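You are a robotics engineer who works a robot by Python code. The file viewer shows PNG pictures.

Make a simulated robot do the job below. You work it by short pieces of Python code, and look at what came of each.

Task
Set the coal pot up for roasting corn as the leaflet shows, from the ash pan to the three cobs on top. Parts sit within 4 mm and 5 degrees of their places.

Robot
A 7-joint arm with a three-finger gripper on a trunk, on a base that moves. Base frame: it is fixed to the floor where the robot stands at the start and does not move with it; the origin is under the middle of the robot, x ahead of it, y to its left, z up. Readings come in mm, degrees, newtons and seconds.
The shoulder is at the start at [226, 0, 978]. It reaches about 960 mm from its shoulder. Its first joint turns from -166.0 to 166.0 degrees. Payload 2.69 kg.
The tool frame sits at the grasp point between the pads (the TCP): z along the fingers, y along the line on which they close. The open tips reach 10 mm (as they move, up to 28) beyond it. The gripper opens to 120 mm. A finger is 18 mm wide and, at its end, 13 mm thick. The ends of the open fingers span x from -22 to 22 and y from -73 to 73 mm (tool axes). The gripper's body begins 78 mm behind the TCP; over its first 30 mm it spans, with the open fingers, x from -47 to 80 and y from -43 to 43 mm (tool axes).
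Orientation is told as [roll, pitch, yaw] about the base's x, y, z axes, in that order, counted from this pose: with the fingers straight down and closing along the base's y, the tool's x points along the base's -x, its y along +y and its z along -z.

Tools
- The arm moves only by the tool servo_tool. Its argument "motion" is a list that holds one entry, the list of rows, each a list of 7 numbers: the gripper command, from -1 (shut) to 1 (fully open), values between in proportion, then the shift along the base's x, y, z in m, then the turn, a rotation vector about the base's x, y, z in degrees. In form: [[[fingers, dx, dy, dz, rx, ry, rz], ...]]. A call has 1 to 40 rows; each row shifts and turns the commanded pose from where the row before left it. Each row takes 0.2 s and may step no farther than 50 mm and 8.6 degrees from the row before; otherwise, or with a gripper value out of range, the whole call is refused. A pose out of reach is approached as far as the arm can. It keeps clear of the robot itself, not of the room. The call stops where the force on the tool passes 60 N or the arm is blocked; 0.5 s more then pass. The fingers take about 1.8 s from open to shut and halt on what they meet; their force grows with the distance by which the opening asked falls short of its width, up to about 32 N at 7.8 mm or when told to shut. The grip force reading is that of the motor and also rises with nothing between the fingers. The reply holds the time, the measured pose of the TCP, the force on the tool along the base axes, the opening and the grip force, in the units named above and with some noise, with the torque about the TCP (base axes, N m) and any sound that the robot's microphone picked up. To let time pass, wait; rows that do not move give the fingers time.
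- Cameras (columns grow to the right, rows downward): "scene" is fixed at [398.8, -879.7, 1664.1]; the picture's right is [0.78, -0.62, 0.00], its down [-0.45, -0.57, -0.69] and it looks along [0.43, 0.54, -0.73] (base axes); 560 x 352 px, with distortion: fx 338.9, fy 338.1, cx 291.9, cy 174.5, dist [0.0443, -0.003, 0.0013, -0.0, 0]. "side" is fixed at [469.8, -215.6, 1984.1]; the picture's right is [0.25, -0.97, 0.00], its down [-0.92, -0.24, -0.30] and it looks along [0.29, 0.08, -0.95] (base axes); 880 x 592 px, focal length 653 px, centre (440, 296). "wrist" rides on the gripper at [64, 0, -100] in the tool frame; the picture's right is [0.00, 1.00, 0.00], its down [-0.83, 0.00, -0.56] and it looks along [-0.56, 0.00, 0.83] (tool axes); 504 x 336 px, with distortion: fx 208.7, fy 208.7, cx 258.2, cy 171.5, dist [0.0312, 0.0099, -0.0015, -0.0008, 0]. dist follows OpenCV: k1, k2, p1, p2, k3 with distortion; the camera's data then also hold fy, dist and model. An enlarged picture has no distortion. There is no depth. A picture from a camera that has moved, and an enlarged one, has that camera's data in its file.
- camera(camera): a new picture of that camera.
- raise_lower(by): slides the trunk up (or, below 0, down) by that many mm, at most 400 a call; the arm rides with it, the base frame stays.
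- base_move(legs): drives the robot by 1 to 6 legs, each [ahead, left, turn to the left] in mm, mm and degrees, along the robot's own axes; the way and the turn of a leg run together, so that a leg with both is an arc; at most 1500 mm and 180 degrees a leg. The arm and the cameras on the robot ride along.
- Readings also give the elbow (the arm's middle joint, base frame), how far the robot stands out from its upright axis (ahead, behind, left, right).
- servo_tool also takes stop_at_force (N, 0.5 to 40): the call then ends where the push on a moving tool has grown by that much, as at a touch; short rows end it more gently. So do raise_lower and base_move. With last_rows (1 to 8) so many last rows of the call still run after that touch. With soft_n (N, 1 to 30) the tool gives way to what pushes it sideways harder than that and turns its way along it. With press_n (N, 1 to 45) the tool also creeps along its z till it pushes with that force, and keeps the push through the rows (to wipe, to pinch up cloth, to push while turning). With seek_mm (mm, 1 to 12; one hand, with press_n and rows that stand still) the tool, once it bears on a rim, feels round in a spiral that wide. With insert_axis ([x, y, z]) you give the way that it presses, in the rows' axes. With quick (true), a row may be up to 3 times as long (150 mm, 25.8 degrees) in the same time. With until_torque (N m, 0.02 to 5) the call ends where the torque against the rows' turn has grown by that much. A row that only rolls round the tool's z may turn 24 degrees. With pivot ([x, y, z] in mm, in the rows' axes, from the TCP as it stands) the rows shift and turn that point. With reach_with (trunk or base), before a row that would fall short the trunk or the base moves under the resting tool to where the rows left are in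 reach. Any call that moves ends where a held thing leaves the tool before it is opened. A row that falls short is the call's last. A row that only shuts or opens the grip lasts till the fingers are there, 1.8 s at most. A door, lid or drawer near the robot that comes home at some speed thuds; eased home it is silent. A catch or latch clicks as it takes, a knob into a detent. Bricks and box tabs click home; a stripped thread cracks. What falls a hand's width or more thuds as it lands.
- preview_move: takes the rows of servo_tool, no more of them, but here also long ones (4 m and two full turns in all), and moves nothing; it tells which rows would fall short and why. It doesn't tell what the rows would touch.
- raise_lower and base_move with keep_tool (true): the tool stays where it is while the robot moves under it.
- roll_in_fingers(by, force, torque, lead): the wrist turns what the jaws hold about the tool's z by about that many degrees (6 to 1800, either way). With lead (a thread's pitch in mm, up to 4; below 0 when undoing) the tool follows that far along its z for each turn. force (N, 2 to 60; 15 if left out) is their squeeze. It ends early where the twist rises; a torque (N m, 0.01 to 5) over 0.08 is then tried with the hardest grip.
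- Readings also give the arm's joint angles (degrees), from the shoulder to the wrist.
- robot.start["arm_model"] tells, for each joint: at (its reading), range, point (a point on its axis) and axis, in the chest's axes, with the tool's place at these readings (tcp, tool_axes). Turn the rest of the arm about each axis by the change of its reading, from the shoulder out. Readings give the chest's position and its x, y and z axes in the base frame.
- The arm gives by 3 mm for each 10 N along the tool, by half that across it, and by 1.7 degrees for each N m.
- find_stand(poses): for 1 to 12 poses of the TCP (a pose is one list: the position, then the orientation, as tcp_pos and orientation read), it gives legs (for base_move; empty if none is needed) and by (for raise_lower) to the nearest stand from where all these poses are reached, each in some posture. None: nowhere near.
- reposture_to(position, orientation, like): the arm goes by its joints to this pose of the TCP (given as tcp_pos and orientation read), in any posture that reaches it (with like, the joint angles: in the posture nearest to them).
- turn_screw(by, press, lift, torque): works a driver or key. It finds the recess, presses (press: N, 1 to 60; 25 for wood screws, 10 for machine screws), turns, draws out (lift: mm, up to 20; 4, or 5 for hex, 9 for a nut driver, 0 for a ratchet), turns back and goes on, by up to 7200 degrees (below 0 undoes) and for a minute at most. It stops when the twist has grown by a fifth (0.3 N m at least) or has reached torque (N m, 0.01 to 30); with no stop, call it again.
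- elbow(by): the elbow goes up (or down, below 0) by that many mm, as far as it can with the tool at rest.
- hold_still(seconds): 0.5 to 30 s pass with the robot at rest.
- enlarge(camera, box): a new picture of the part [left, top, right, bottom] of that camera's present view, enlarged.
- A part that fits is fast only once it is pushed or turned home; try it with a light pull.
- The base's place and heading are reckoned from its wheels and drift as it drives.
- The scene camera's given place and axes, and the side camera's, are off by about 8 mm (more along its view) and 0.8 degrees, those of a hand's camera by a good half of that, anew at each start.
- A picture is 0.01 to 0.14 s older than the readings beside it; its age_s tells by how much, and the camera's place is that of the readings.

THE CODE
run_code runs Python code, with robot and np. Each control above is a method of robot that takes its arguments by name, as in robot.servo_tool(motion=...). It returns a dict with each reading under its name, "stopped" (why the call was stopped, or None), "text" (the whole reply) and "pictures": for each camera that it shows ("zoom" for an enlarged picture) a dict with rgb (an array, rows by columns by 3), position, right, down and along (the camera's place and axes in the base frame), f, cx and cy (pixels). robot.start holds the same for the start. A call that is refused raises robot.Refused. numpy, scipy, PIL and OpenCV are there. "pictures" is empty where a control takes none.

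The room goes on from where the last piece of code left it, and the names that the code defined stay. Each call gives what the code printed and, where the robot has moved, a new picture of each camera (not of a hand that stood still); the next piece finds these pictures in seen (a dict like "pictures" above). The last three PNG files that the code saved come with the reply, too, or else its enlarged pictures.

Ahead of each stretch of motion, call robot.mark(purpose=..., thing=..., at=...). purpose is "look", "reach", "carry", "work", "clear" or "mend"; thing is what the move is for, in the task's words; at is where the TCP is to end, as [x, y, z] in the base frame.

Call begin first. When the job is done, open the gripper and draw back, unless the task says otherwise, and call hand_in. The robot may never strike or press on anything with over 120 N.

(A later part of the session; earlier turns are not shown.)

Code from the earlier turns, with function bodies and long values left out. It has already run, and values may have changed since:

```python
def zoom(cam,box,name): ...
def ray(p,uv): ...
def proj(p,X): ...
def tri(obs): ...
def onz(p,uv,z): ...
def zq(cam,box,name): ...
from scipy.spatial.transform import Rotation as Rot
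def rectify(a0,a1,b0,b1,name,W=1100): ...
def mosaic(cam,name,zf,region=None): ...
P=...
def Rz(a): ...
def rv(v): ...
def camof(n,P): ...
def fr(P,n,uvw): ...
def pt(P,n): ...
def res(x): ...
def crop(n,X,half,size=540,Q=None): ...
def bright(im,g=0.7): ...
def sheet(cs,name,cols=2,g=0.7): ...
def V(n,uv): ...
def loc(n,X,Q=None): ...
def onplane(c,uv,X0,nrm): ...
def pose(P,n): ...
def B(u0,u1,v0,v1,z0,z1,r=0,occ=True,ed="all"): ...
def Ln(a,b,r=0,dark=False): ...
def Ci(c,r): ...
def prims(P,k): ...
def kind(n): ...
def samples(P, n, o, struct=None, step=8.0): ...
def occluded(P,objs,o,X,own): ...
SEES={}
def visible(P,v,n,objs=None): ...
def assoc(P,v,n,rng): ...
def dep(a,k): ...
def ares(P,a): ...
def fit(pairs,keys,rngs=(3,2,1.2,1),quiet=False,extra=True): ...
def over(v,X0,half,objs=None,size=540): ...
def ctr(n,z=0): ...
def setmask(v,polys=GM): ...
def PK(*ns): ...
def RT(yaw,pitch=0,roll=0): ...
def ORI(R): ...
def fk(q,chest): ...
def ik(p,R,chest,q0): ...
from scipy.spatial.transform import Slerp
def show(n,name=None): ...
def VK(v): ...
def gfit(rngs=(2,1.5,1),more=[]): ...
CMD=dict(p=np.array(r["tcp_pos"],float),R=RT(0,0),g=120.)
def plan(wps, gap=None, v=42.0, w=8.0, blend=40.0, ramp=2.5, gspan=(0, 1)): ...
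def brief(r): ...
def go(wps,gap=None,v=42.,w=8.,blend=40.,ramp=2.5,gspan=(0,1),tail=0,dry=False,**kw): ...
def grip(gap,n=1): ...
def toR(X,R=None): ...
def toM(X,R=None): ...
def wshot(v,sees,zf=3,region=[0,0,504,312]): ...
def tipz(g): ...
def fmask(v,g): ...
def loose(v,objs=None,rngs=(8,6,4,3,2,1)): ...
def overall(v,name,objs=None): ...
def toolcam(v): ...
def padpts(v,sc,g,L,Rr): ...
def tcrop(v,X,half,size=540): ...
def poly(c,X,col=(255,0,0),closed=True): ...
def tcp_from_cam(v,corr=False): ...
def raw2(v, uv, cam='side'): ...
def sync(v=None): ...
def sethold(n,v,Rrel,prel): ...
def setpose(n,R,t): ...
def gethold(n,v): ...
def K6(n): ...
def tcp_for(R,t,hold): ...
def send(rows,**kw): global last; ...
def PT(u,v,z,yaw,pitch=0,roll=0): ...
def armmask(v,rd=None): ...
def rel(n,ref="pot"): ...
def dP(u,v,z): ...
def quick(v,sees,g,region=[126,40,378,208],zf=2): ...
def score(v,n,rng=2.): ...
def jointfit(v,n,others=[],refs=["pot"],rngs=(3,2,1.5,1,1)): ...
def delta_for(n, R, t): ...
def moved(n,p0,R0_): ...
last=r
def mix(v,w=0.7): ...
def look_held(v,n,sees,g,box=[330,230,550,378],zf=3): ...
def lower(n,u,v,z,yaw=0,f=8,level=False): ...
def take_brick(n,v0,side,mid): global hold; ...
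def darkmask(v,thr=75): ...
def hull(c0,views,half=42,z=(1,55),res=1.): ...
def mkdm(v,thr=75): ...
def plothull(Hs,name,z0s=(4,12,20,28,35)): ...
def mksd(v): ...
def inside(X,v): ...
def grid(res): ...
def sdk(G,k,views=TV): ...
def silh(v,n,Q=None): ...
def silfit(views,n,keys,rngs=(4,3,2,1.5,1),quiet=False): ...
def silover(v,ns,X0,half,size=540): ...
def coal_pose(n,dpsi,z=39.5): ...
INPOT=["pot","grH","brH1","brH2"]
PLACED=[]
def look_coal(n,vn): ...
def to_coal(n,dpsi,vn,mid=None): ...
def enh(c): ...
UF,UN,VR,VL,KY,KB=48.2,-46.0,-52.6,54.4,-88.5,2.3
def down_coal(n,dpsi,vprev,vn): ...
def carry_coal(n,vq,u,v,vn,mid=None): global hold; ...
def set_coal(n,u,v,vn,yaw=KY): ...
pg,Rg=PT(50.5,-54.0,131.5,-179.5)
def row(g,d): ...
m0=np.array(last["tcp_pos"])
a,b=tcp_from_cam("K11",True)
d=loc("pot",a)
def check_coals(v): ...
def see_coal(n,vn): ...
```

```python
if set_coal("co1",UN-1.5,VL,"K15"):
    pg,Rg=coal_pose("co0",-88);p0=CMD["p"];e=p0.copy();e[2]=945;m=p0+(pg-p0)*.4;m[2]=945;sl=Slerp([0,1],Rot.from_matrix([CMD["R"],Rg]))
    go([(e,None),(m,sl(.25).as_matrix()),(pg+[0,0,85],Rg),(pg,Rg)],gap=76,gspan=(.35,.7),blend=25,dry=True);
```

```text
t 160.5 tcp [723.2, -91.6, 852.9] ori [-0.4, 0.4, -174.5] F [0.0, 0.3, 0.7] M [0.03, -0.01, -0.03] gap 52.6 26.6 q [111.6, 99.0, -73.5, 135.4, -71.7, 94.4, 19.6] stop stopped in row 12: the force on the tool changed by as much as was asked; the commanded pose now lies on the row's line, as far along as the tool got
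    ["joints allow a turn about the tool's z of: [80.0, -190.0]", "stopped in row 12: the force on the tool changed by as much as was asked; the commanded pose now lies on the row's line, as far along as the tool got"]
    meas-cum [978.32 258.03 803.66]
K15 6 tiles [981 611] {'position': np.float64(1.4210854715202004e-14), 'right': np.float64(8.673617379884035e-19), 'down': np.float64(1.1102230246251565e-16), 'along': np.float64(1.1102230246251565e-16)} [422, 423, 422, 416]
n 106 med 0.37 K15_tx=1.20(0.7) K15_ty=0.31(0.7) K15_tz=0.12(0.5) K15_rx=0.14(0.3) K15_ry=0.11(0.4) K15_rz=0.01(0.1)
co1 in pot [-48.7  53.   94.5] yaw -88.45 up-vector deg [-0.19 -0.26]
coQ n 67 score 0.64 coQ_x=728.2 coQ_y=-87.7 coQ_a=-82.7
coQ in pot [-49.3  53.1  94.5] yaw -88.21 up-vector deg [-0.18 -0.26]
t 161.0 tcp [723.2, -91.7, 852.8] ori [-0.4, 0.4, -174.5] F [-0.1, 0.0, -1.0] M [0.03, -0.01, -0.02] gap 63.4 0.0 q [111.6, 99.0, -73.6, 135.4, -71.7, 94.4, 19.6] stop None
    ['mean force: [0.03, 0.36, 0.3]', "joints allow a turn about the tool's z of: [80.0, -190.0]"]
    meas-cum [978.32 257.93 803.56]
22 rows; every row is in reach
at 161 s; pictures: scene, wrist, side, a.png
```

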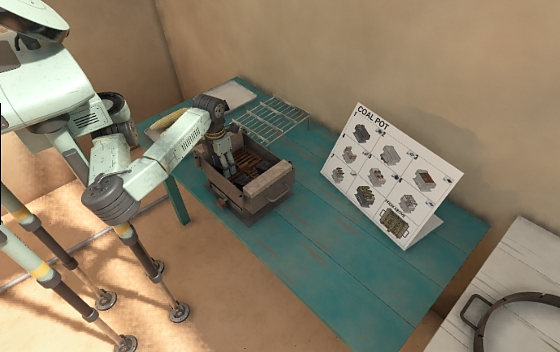

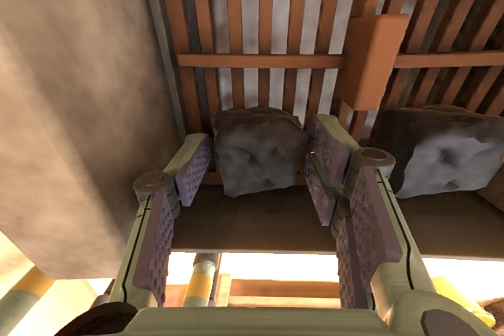

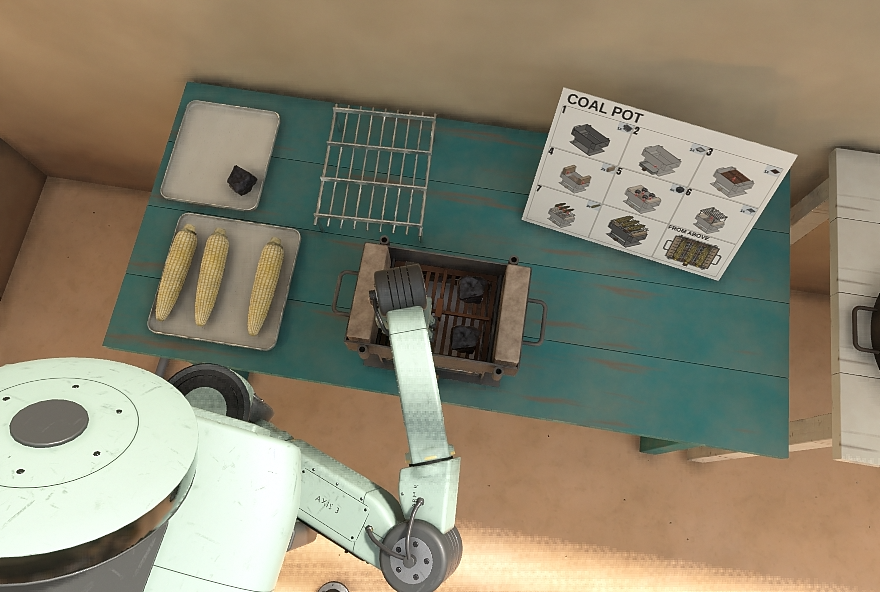

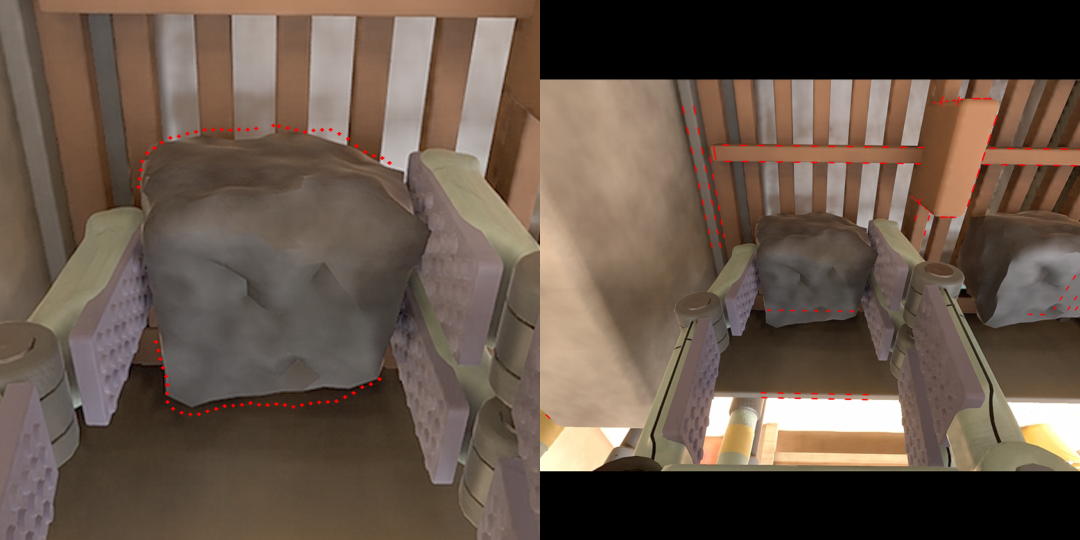

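```python
print(to_coal("co0",-88,"K16",mid=sl(.25).as_matrix()))
setpose("co1",Rz(P["pot_a"]-87),fr(P,"pot",[-47.5,53,93]));check_coals("15")
```

```text
t 165.7 tcp [969.0, 344.0, 808.7] ori [0.0, 0.2, 75.8] F [0.1, -0.1, 0.4] M [-0.01, -0.01, 0.01] gap 74.8 0.0 q [21.9, 113.3, -102.2, 96.1, -67.5, 76.6, 172.4] stop None
    ["joints allow a turn about the tool's z of: [0.0, -340.0]"]
    meas-cum [977.75 259.07 804.07]
   cmd [969.19 344.5  808.14] [ 0.    0.   75.78]
K16 1 tiles [505 332] {'position': np.float64(0.0), 'right': np.float64(0.0), 'down': np.float64(0.0), 'along': np.float64(0.0)} [416]
co0 n 105 score 0.66 co0_x=973.1 co0_y=347.9 co0_a=163.2
[ 0.9  1.3 89.1] -87.26394881532345
True
S15 1 tiles [879 591] {'position': np.float64(0.0), 'right': np.float64(0.0), 'down': np.float64(0.0), 'along': np.float64(0.0)} [3267]
C15 1 tiles [567 354] {'position': np.float64(0.0), 'right': np.float64(0.0), 'down': np.float64(0.0), 'along': np.float64(0.0)} [2006]
co2 n 131 score 0.81 co2_x=836.2 co2_y=-182.9 co2_a=-77.9
co2 in pot [ 49.1 -52.   93. ] yaw -83.43 up-vector deg [0. 0.]
co3 n 125 score 0.90 co3_x=740.9 co3_y=-192.6 co3_a=-81.6
co3 in pot [-46.7 -52.6  93. ] yaw -87.11 up-vector deg [0. 0.]
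co1 n 141 score 0.84 co1_x=729.5 co1_y=-88.0 co1_a=-80.0
co1 in pot [-48.   52.7  93. ] yaw -85.54 up-vector deg [0. 0.]
at 166 s; pictures: scene, wrist, side, b.png, c.png
```

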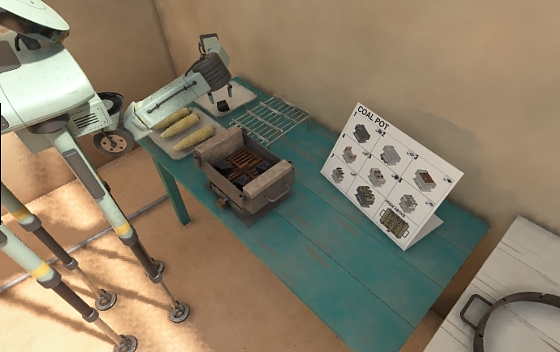

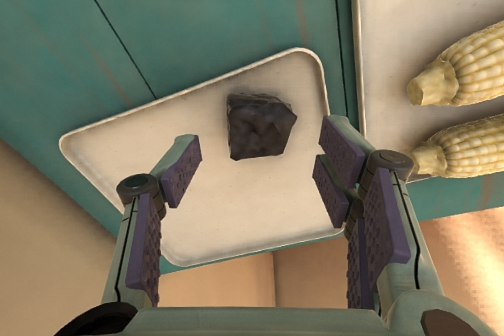

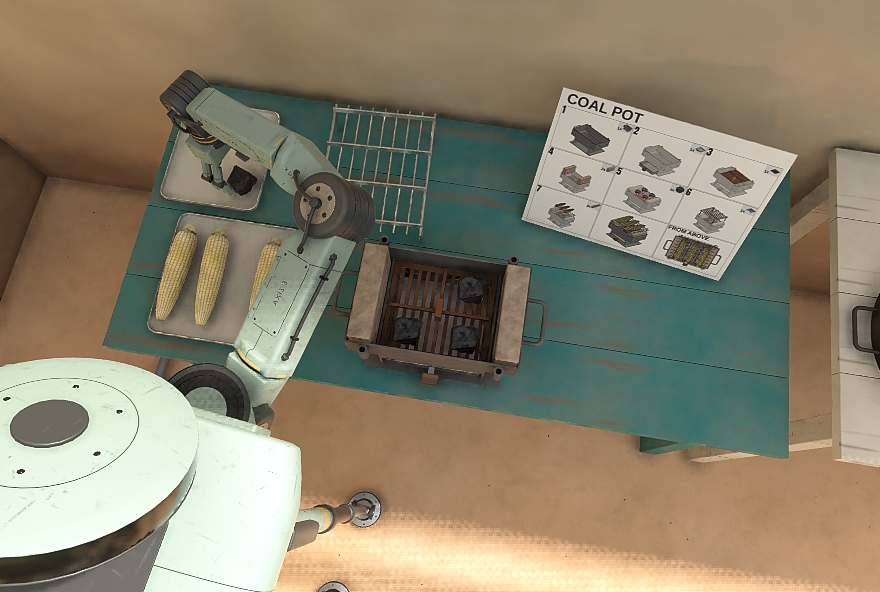

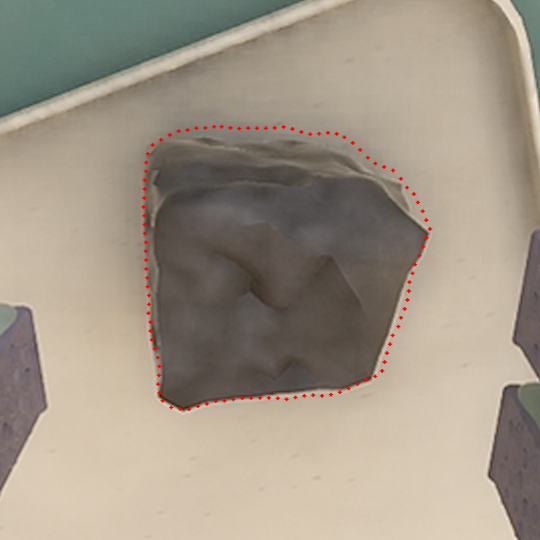

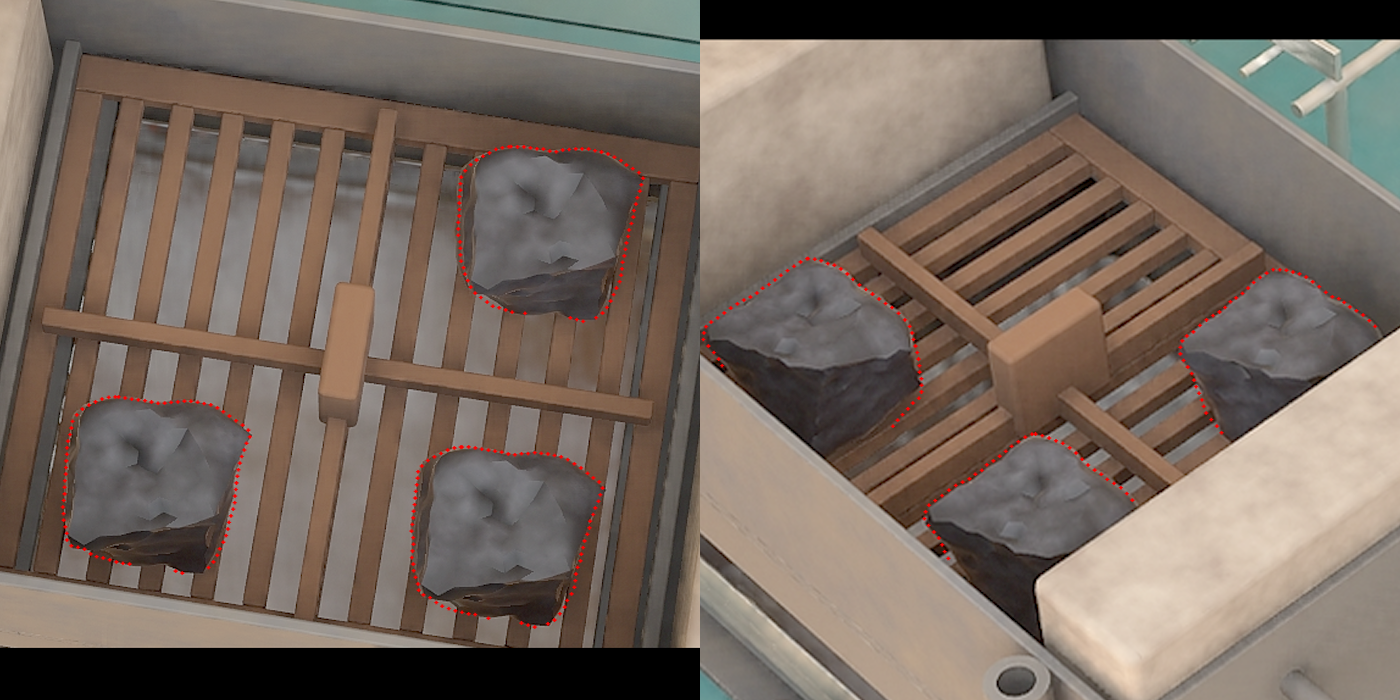

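```python
mix("K16",.6);pg,Rg=coal_pose("co0",-87.5,40.);go([(pg,Rg)],gap=68,v=20,gspan=(0,.3))
if see_coal("co0","K17"): print(carry_coal("co0","K17",UF-1.8,VL,"K18"))
```

```text
t 167.2 tcp [970.6, 344.3, 757.9] ori [0.0, 0.2, 75.8] F [-0.5, 0.3, -0.1] M [0.0, -0.03, 0.02] gap 67.9 0.1 q [19.2, 113.6, -110.6, 96.7, -67.3, 68.6, 172.2] stop None
    ["joints allow a turn about the tool's z of: [0.0, -350.0]"]
    meas-cum [979.46 258.07 802.53]
   cmd [968.5  345.77 758.64] [ 0.   0.  75.5]
K17 1 tiles [505 332] {'position': np.float64(0.0), 'right': np.float64(0.0), 'down': np.float64(0.0), 'along': np.float64(0.0)} [416]
co0 n 96 score 0.57 co0_x=973.8 co0_y=350.6 co0_a=164.2
[ 0.3  3.5 38. ] -88.2416234412053
t 168.1 tcp [969.5, 343.5, 758.6] ori [-0.4, 0.1, 75.7] F [0.1, 0.5, 2.7] M [-0.01, -0.12, -0.04] gap 53.7 29.2 q [19.2, 113.8, -110.6, 96.8, -67.4, 68.5, 172.4] stop None
    ['mean force: [0.18, -0.32, 1.07]', "joints allow a turn about the tool's z of: [0.0, -350.0]"]
    meas-cum [978.36 257.27 803.23]
K17h 1 tiles [506 333] {'position': np.float64(0.0), 'right': np.float64(0.0), 'down': np.float64(0.0), 'along': np.float64(0.0)} [415]
co0 n 73 score 0.52 co0_x=976.9 co0_y=350.1 co0_a=165.2
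hold [-3.97 -2.05 40.74] [179.98   0.19  90.6 ]
t 172.7 tcp [824.3, -83.0, 886.5] ori [-0.4, -0.1, -172.4] F [0.0, -0.2, -1.0] M [0.01, 0.03, -0.01] gap 53.1 26.8 q [93.6, 103.6, -75.0, 119.9, -70.3, 95.7, 20.8] stop None
    ["joints allow a turn about the tool's z of: [60.0, -190.0]"]
    meas-cum [979.46 257.25 802.39]
   cmd [822.19 -80.71 887.38] [  -0.19    0.02 -172.62]
K18 6 tiles [981 611] {'position': np.float64(1.1368683772161603e-13), 'right': np.float64(1.1102230246251565e-16), 'down': np.float64(0.0), 'along': np.float64(1.1102230246251565e-16)} [422, 423, 422, 416]
n 204 med 0.23 K18_tx=0.63(0.2) K18_ty=1.80(0.7) K18_tz=0.73(0.3) K18_rx=-0.03(0.2) K18_ry=0.08(0.1) K18_rz=-0.02(0.1)
co0 in pot [ 47.8  53.7 127.4] yaw -88.24 up-vector deg [0.25 0.01]
coQ n 71 score 0.68 coQ_x=824.9 coQ_y=-77.3 coQ_a=-82.8
coQ in pot [ 48.   54.1 127.4] yaw -88.27 up-vector deg [0.25 0.01]
True
at 173 s; pictures: scene, wrist, side, b.png, a.png
```

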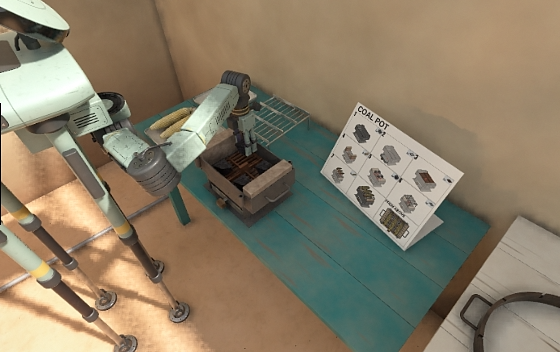

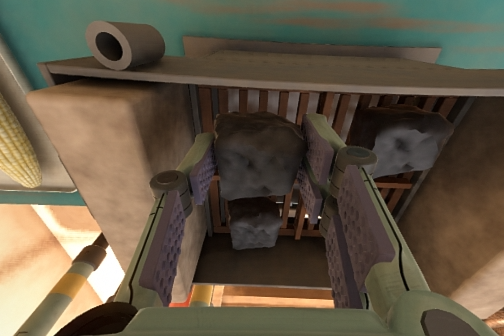

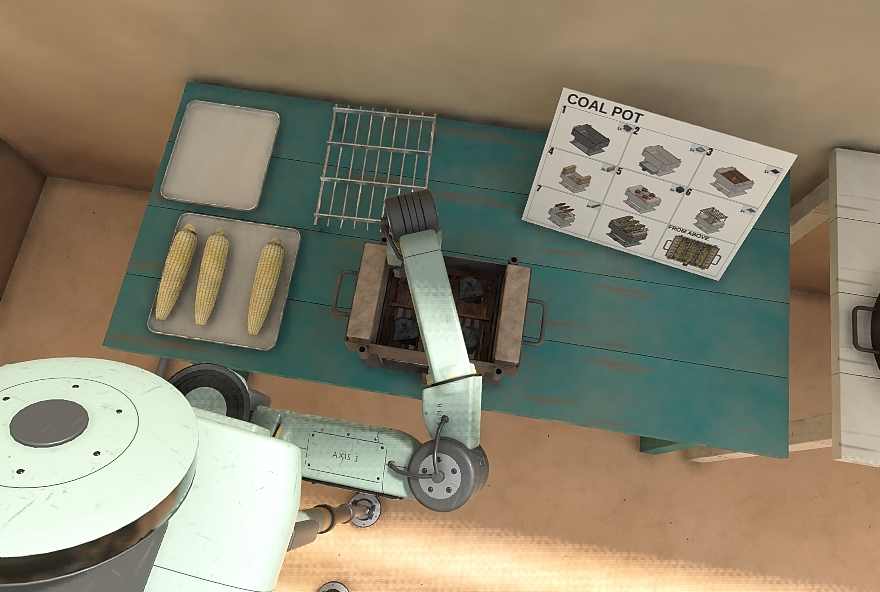

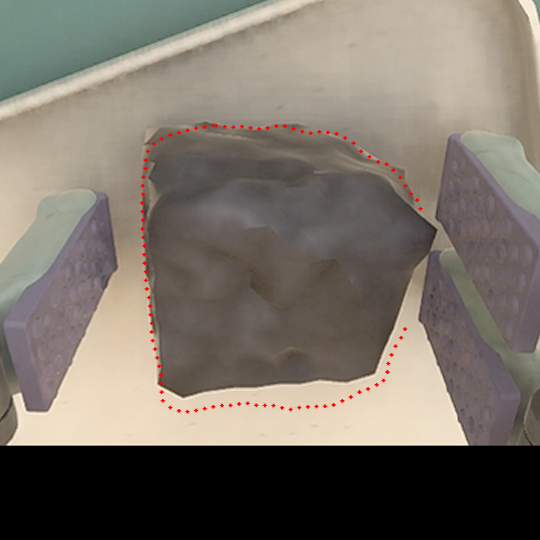

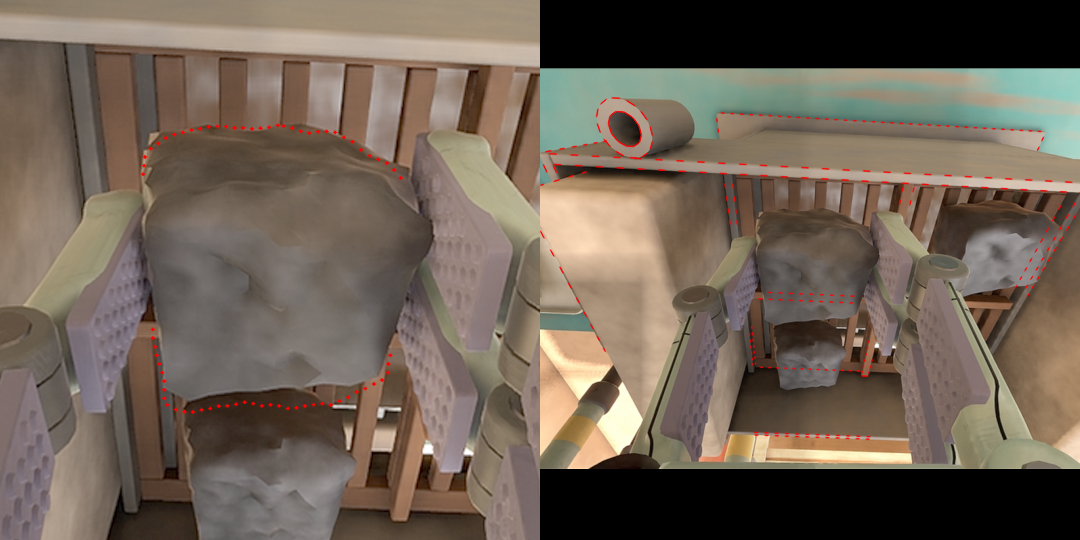

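```python
def tipz(g): return 28-60+np.sqrt(3600-(g/2-17.2)**2)
if set_coal("co0",UF-2.5,VL+.4,"K19"):
    pg,Rg=toR(fr(P,"gl",[0,0,105.3]),RT(P["gl_a"]-90))
    robot.mark(purpose="reach",thing="grill",at=pg.tolist())
    p0=CMD["p"];e=p0.copy();e[2]=948;m=p0+(pg-p0)*.65;m[2]=945;sl=Slerp([0,1],Rot.from_matrix([CMD["R"],Rg]))
    go([(e,None),(m,sl(.65).as_matrix()),(pg+[0,0,45],Rg)],gap=98,gspan=(.35,.8),blend=25)
    wshot("L1",["tb","gl"]);fmask("L1",98);loose("L1",rngs=(4,3,2,1,1));overall("L1","a.png")
    a,b=tcp_from_cam("L1",True);print("tcp in gl",loc("gl",a),ORI(b),score("L1","gl"))
    setpose("co0",Rz(P["pot_a"]-87),fr(P,"pot",[48,54,93]));check_coals("16")
```

```text
t 175.4 tcp [819.5, -80.7, 851.6] ori [-0.4, 0.0, -172.9] F [-1.1, -0.2, 2.5] M [0.05, 0.02, 0.02] gap 53.1 26.8 q [94.0, 101.5, -78.8, 122.5, -73.9, 93.0, 22.2] stop None
    ['mean force: [-0.59, -0.23, 2.63]', "joints allow a turn about the tool's z of: [90.0, -190.0]"]
    meas-cum [976.85 258.65 803.42]
K19 6 tiles [981 611] {'position': np.float64(1.1368683772161603e-13), 'right': np.float64(1.1102230246251565e-16), 'down': np.float64(1.1102230246251565e-16), 'along': np.float64(1.3877787807814457e-17)} [422, 423, 422, 416]
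n 123 med 0.28 K19_tx=1.12(0.2) K19_ty=0.89(0.6) K19_tz=1.49(0.3) K19_rx=-0.03(0.2) K19_ry=0.16(0.1) K19_rz=0.16(0.1)
co0 in pot [45.3 55.6 93.6] yaw -88.73 up-vector deg [ 0.28 -0.12]
coQ n 64 score 0.73 coQ_x=822.8 coQ_y=-75.8 coQ_a=-82.0
coQ in pot [46.1 55.8 93.6] yaw -87.49 up-vector deg [ 0.29 -0.11]
t 176.2 tcp [820.3, -80.8, 850.8] ori [-0.4, 0.0, -172.9] F [0.8, 0.7, -0.6] M [-0.01, 0.05, -0.01] gap 63.6 0.1 q [94.0, 101.4, -78.9, 122.5, -74.0, 92.9, 22.2] stop None
    ['mean force: [-0.15, -0.46, 0.98]', "joints allow a turn about the tool's z of: [90.0, -190.0]"]
    meas-cum [977.65 258.55 802.62]
t 180.1 tcp [1045.7, 63.0, 869.2] ori [-0.1, 0.3, -81.5] F [-0.1, -1.0, 0.4] M [0.01, -0.03, 0.04] gap 98.1 0.1 q [49.2, 100.8, -83.4, 85.4, -79.2, 97.4, -61.7] stop None
    ["joints allow a turn about the tool's z of: [240.0, -110.0]"]
    meas-cum [978.98 258.88 803.53]
   cmd [1044.08   63.66  868.94] [  0.     0.   -81.73]
L1 12 tiles [1469  917] {'position': np.float64(2.2737367544323206e-13), 'right': np.float64(2.7755575615628914e-17), 'down': np.float64(1.1102230246251565e-16), 'along': np.float64(1.1102230246251565e-16)} [628, 636, 635, 629]
n 510 med 0.24 L1_tx=-0.29(0.3) L1_ty=0.96(0.3) L1_tz=-0.14(0.2) L1_rx=-0.03(0.1) L1_ry=-0.03(0.1) L1_rz=0.05(0.0)
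tcp in gl [  0.8   0.4 150.6] [ -0.16   0.24 -81.37] 0.9670781893004116
S16 1 tiles [879 591] {'position': np.float64(0.0), 'right': np.float64(0.0), 'down': np.float64(0.0), 'along': np.float64(0.0)} [3267]
C16 1 tiles [567 354] {'position': np.float64(0.0), 'right': np.float64(0.0), 'down': np.float64(0.0), 'along': np.float64(0.0)} [2006]
co2 n 107 score 0.78 co2_x=836.1 co2_y=-182.6 co2_a=-77.9
co2 in pot [ 49.  -51.8  93. ] yaw -83.38 up-vector deg [0. 0.]
co3 n 125 score 0.93 co3_x=741.2 co3_y=-192.6 co3_a=-81.7
co3 in pot [-46.4 -52.6  93. ] yaw -87.24 up-vector deg [0. 0.]
co1 n 71 score 0.72 co1_x=729.9 co1_y=-88.2 co1_a=-79.7
co1 in pot [-47.7  52.4  93. ] yaw -85.16 up-vector deg [0. 0.]
co0 n 65 score 0.74 co0_x=825.2 co0_y=-77.0 co0_a=-80.0
co0 in pot [48.3 54.4 93. ] yaw -85.54 up-vector deg [0. 0.]
at 180 s; pictures: scene, wrist, side, a.png, c.png
```

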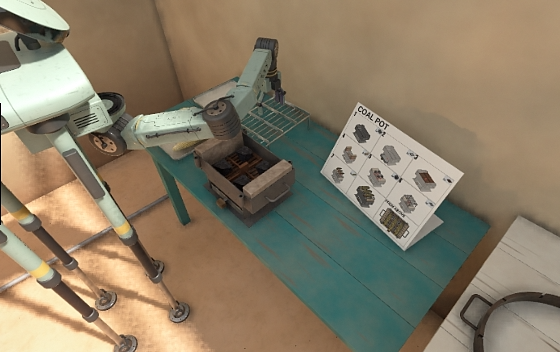

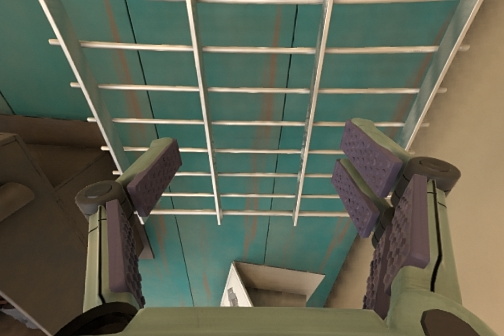

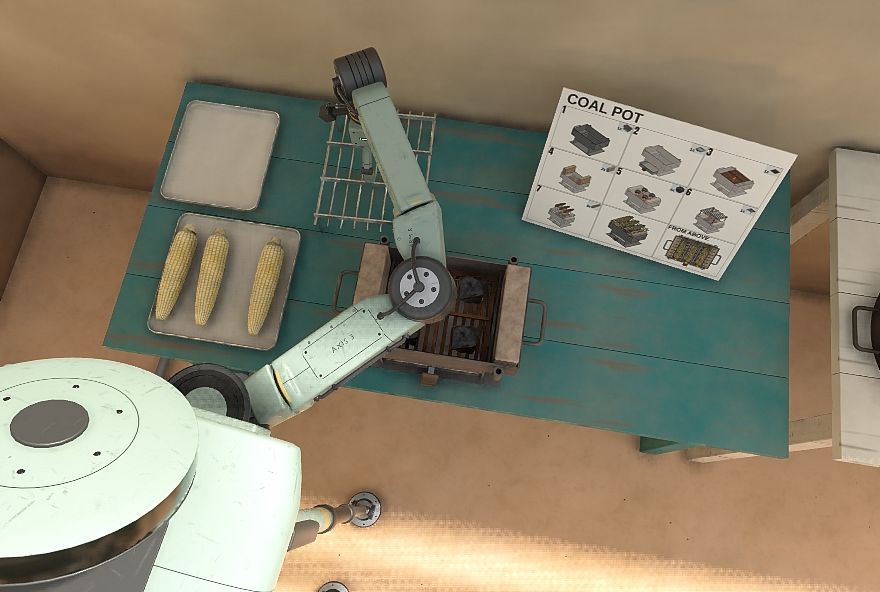

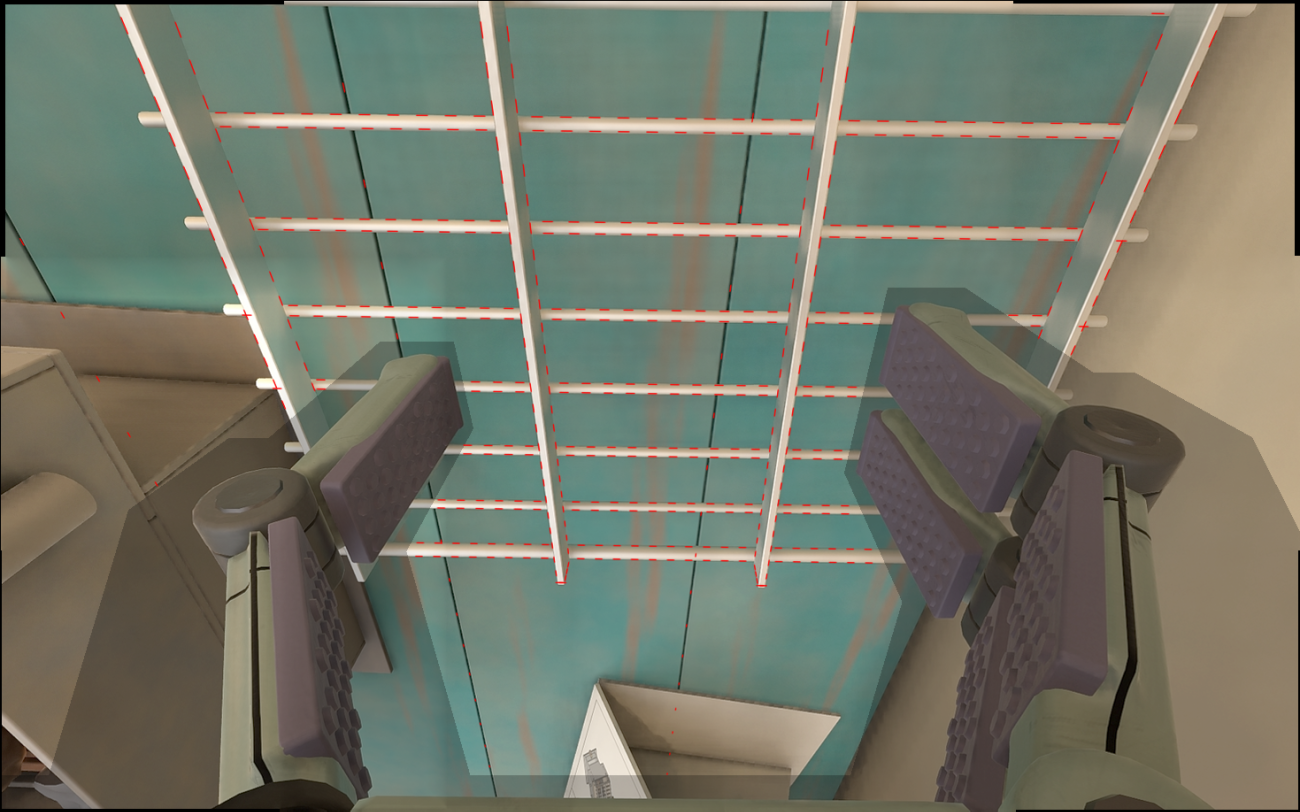

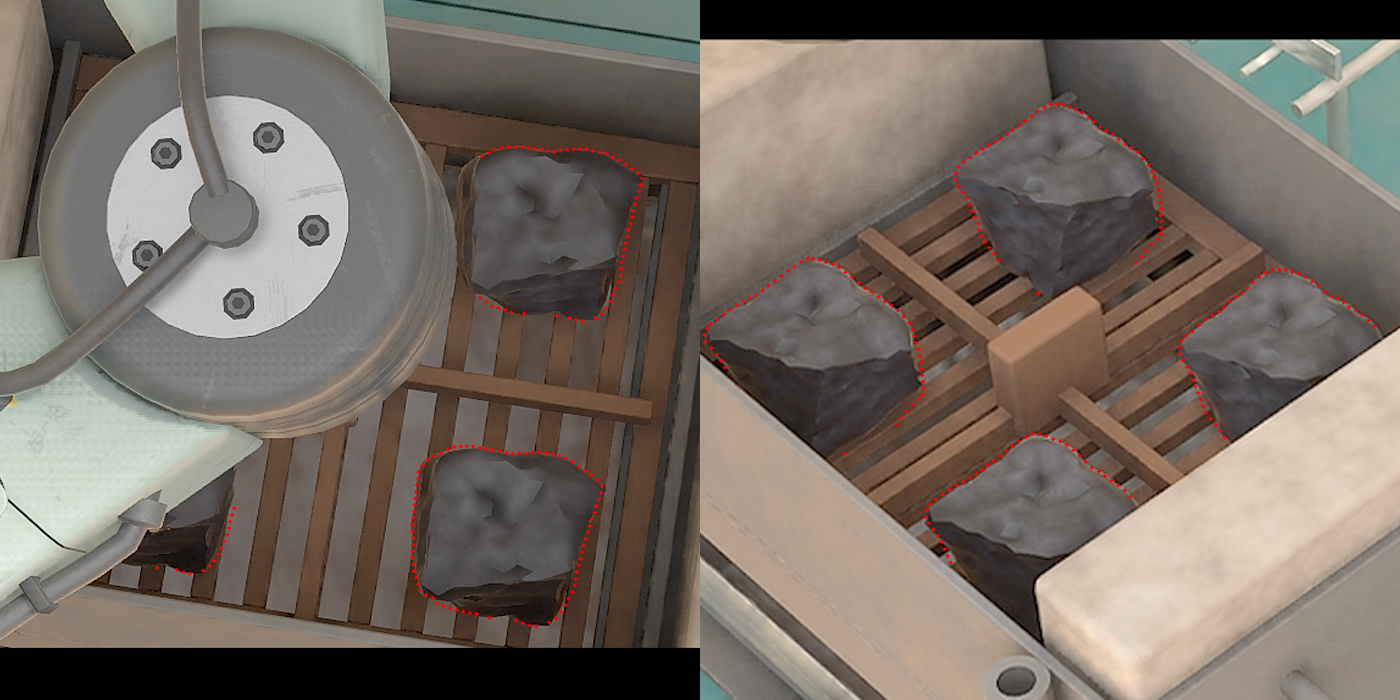

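```python
mix("L1");go([(pg,Rg)],gap=94,v=18)
quick("L2",["tb","gl"],94,[0,0,504,312],1.5);loose("L2",rngs=(2,1.5,1,1));sc=score("L2","gl");a,b=tcp_from_cam("L2",True);d=loc("gl",a);print(sc,d,ORI(b))
if sc>.7 and np.abs(d[:2]).max()<2.5 and 103.5<d[2]<107.5:
    grip(0)
    Rt=RT(-90);hold=(Rt.T,Rt.T@-np.array([0,d[1],d[2]]))
    tg=tcp_for(Rz(P["pot_a"]-90),fr(P,"pot",[0,0,166]),hold);p0=CMD["p"];sl=Slerp([0,1],Rot.from_matrix([CMD["R"],tg[1]]))
    wp=[(p0+[0,0,196],None),(tg[0]+[8,6,30],tg[1]),tg]
    go(wp,v=30,w=6,blend=20,dry=True);
```

```text
t 181.6 tcp [1045.6, 61.2, 824.1] ori [0.1, 0.0, -81.6] F [0.7, -0.6, 0.2] M [-0.01, -0.04, 0.01] gap 95.1 0.0 q [50.0, 97.7, -86.4, 87.9, -82.4, 93.7, -60.7] stop None
    ["joints allow a turn about the tool's z of: [240.0, -110.0]"]
    meas-cum [979.42 257.43 803.61]
   cmd [1044.08   63.66  823.94] [  0.     0.   -81.73]
L2 4 tiles [734 456] {'position': np.float64(0.0), 'right': np.float64(0.0), 'down': np.float64(0.0), 'along': np.float64(0.0)} [317, 317, 314, 314]
n 405 med 0.24 L2_tx=-0.16(0.4) L2_ty=1.20(0.3) L2_tz=0.83(0.2) L2_rx=-0.00(0.1) L2_ry=0.07(0.1) L2_rz=0.02(0.1)
0.8924205378973105 [  0.5  -0.  105.9] [  0.19  -0.05 -81.43]
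t 182.7 tcp [1045.5, 61.0, 824.0] ori [0.1, 0.0, -81.6] F [-0.3, 0.4, 0.0] M [-0.1, -0.24, -0.01] gap 83.3 31.5 q [50.1, 97.7, -86.4, 87.9, -82.4, 93.7, -60.7] stop None
    ['mean force: [-0.05, 0.2, 0.4]', "joints allow a turn about the tool's z of: [240.0, -110.0]"]
    meas-cum [979.32 257.23 803.51]
26 rows; every row is in reach
at 183 s; pictures: scene, wrist, side, 630_zoom.png, 631_zoom.png, 632_zoom.png
```

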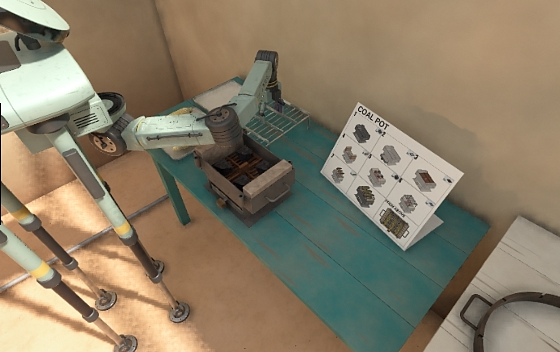

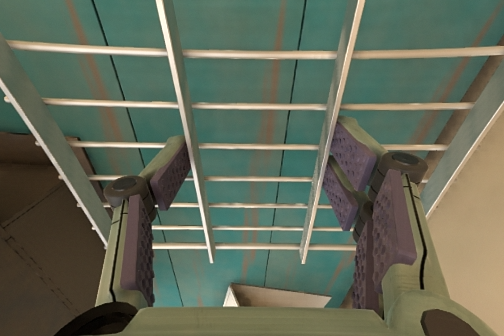

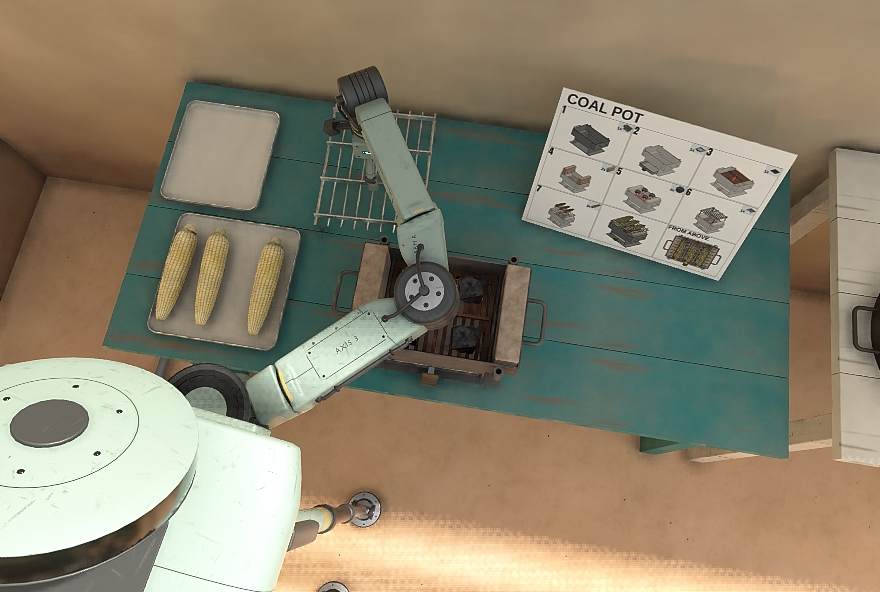

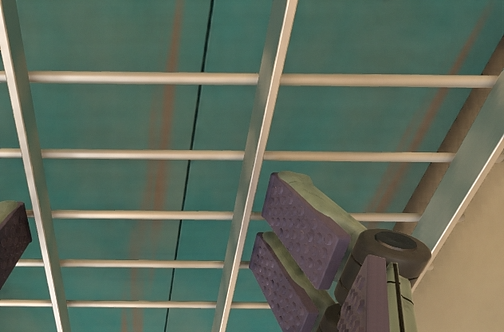

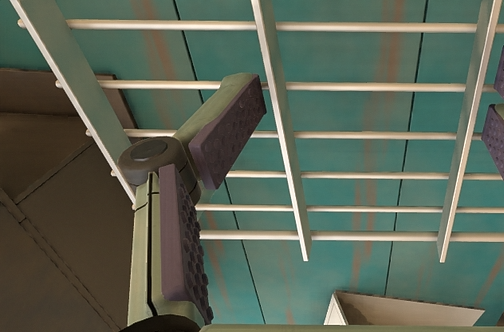

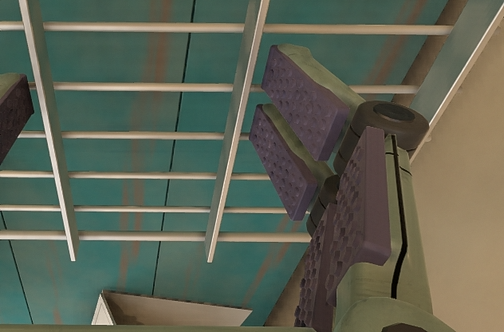

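```python
robot.mark(purpose="carry",thing="grill",at=(tg[0]-[0,0,46]).tolist())
go(wp,v=30,w=6,blend=20,tail=1)
look_held("L3","glH",INPOT,83,box=[325,210,550,385]);jointfit("L3","glH",["SL3","CL3"],["pot","brH1","brH2"])
def legs(n): R,t=pose(P,n);L=np.array([loc("pot",t+R@[a*P["gl_u"],b*P["gl_v"],0]) for a in(1,-1) for b in(1,-1)]);print(np.c_[np.sign(L[:,:2]),L[:,:2]-np.sign(L[:,:2])*[P["sk_u"],P["sk_v"]],L[:,2]])
legs("glH")
overall("L3","a.png");overall("SL3","b.png");overall("CL3","c.png")
```

```text
t 188.3 tcp [777.5, -139.9, 990.7] ori [0.0, 0.1, -174.8] F [0.2, -0.1, -6.5] M [0.01, -0.01, 0.0] gap 83.3 31.6 q [102.0, 108.0, -63.1, 111.6, -62.3, 106.5, 12.1] stop None
    ["joints allow a turn about the tool's z of: [20.0, -180.0]"]
    meas-cum [978.61 257.49 803.61]
   cmd [ 776.79 -137.49  990.54] [   0.      0.   -174.72]
L3 12 tiles [1469  917] {'position': np.float64(2.2737367544323206e-13), 'right': np.float64(1.1102230246251565e-16), 'down': np.float64(1.1102230246251565e-16), 'along': np.float64(1.1102230246251565e-16)} [628, 636, 635, 629]
SL3 4 tiles [899 699] {'position': np.float64(0.0), 'right': np.float64(0.0), 'down': np.float64(0.0), 'along': np.float64(0.0)} [2614, 2614, 2614, 2614]
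CL3 1 tiles [565 353] {'position': np.float64(0.0), 'right': np.float64(0.0), 'down': np.float64(0.0), 'along': np.float64(0.0)} [1174]
n 1583 med 0.26 L3_tx=0.10(0.3) L3_ty=0.54(0.3) L3_tz=0.15(0.2) L3_rx=0.03(0.1) L3_ry=-0.07(0.1) L3_rz=0.02(0.1) glH_x=783.82(0.1) glH_y=-136.36(0.1) glH_a=-84.58(0.0) glH_dz=165.79(0.2) glH_p=0.31(0.1) glH_q=0.18(0.1)
glH in pot [  1.4  -0.7 165.8] yaw -90.08 up-vector deg [-0.31 -0.18]
[[  1.    -1.     1.37  -0.89 166.  ]
 [ -1.    -1.     1.23  -0.59 164.8 ]
 [  1.     1.     1.67  -0.91 166.7 ]
 [ -1.     1.     1.53  -0.61 165.6 ]]
at 188 s; pictures: scene, wrist, side, a.png, b.png, c.png
```

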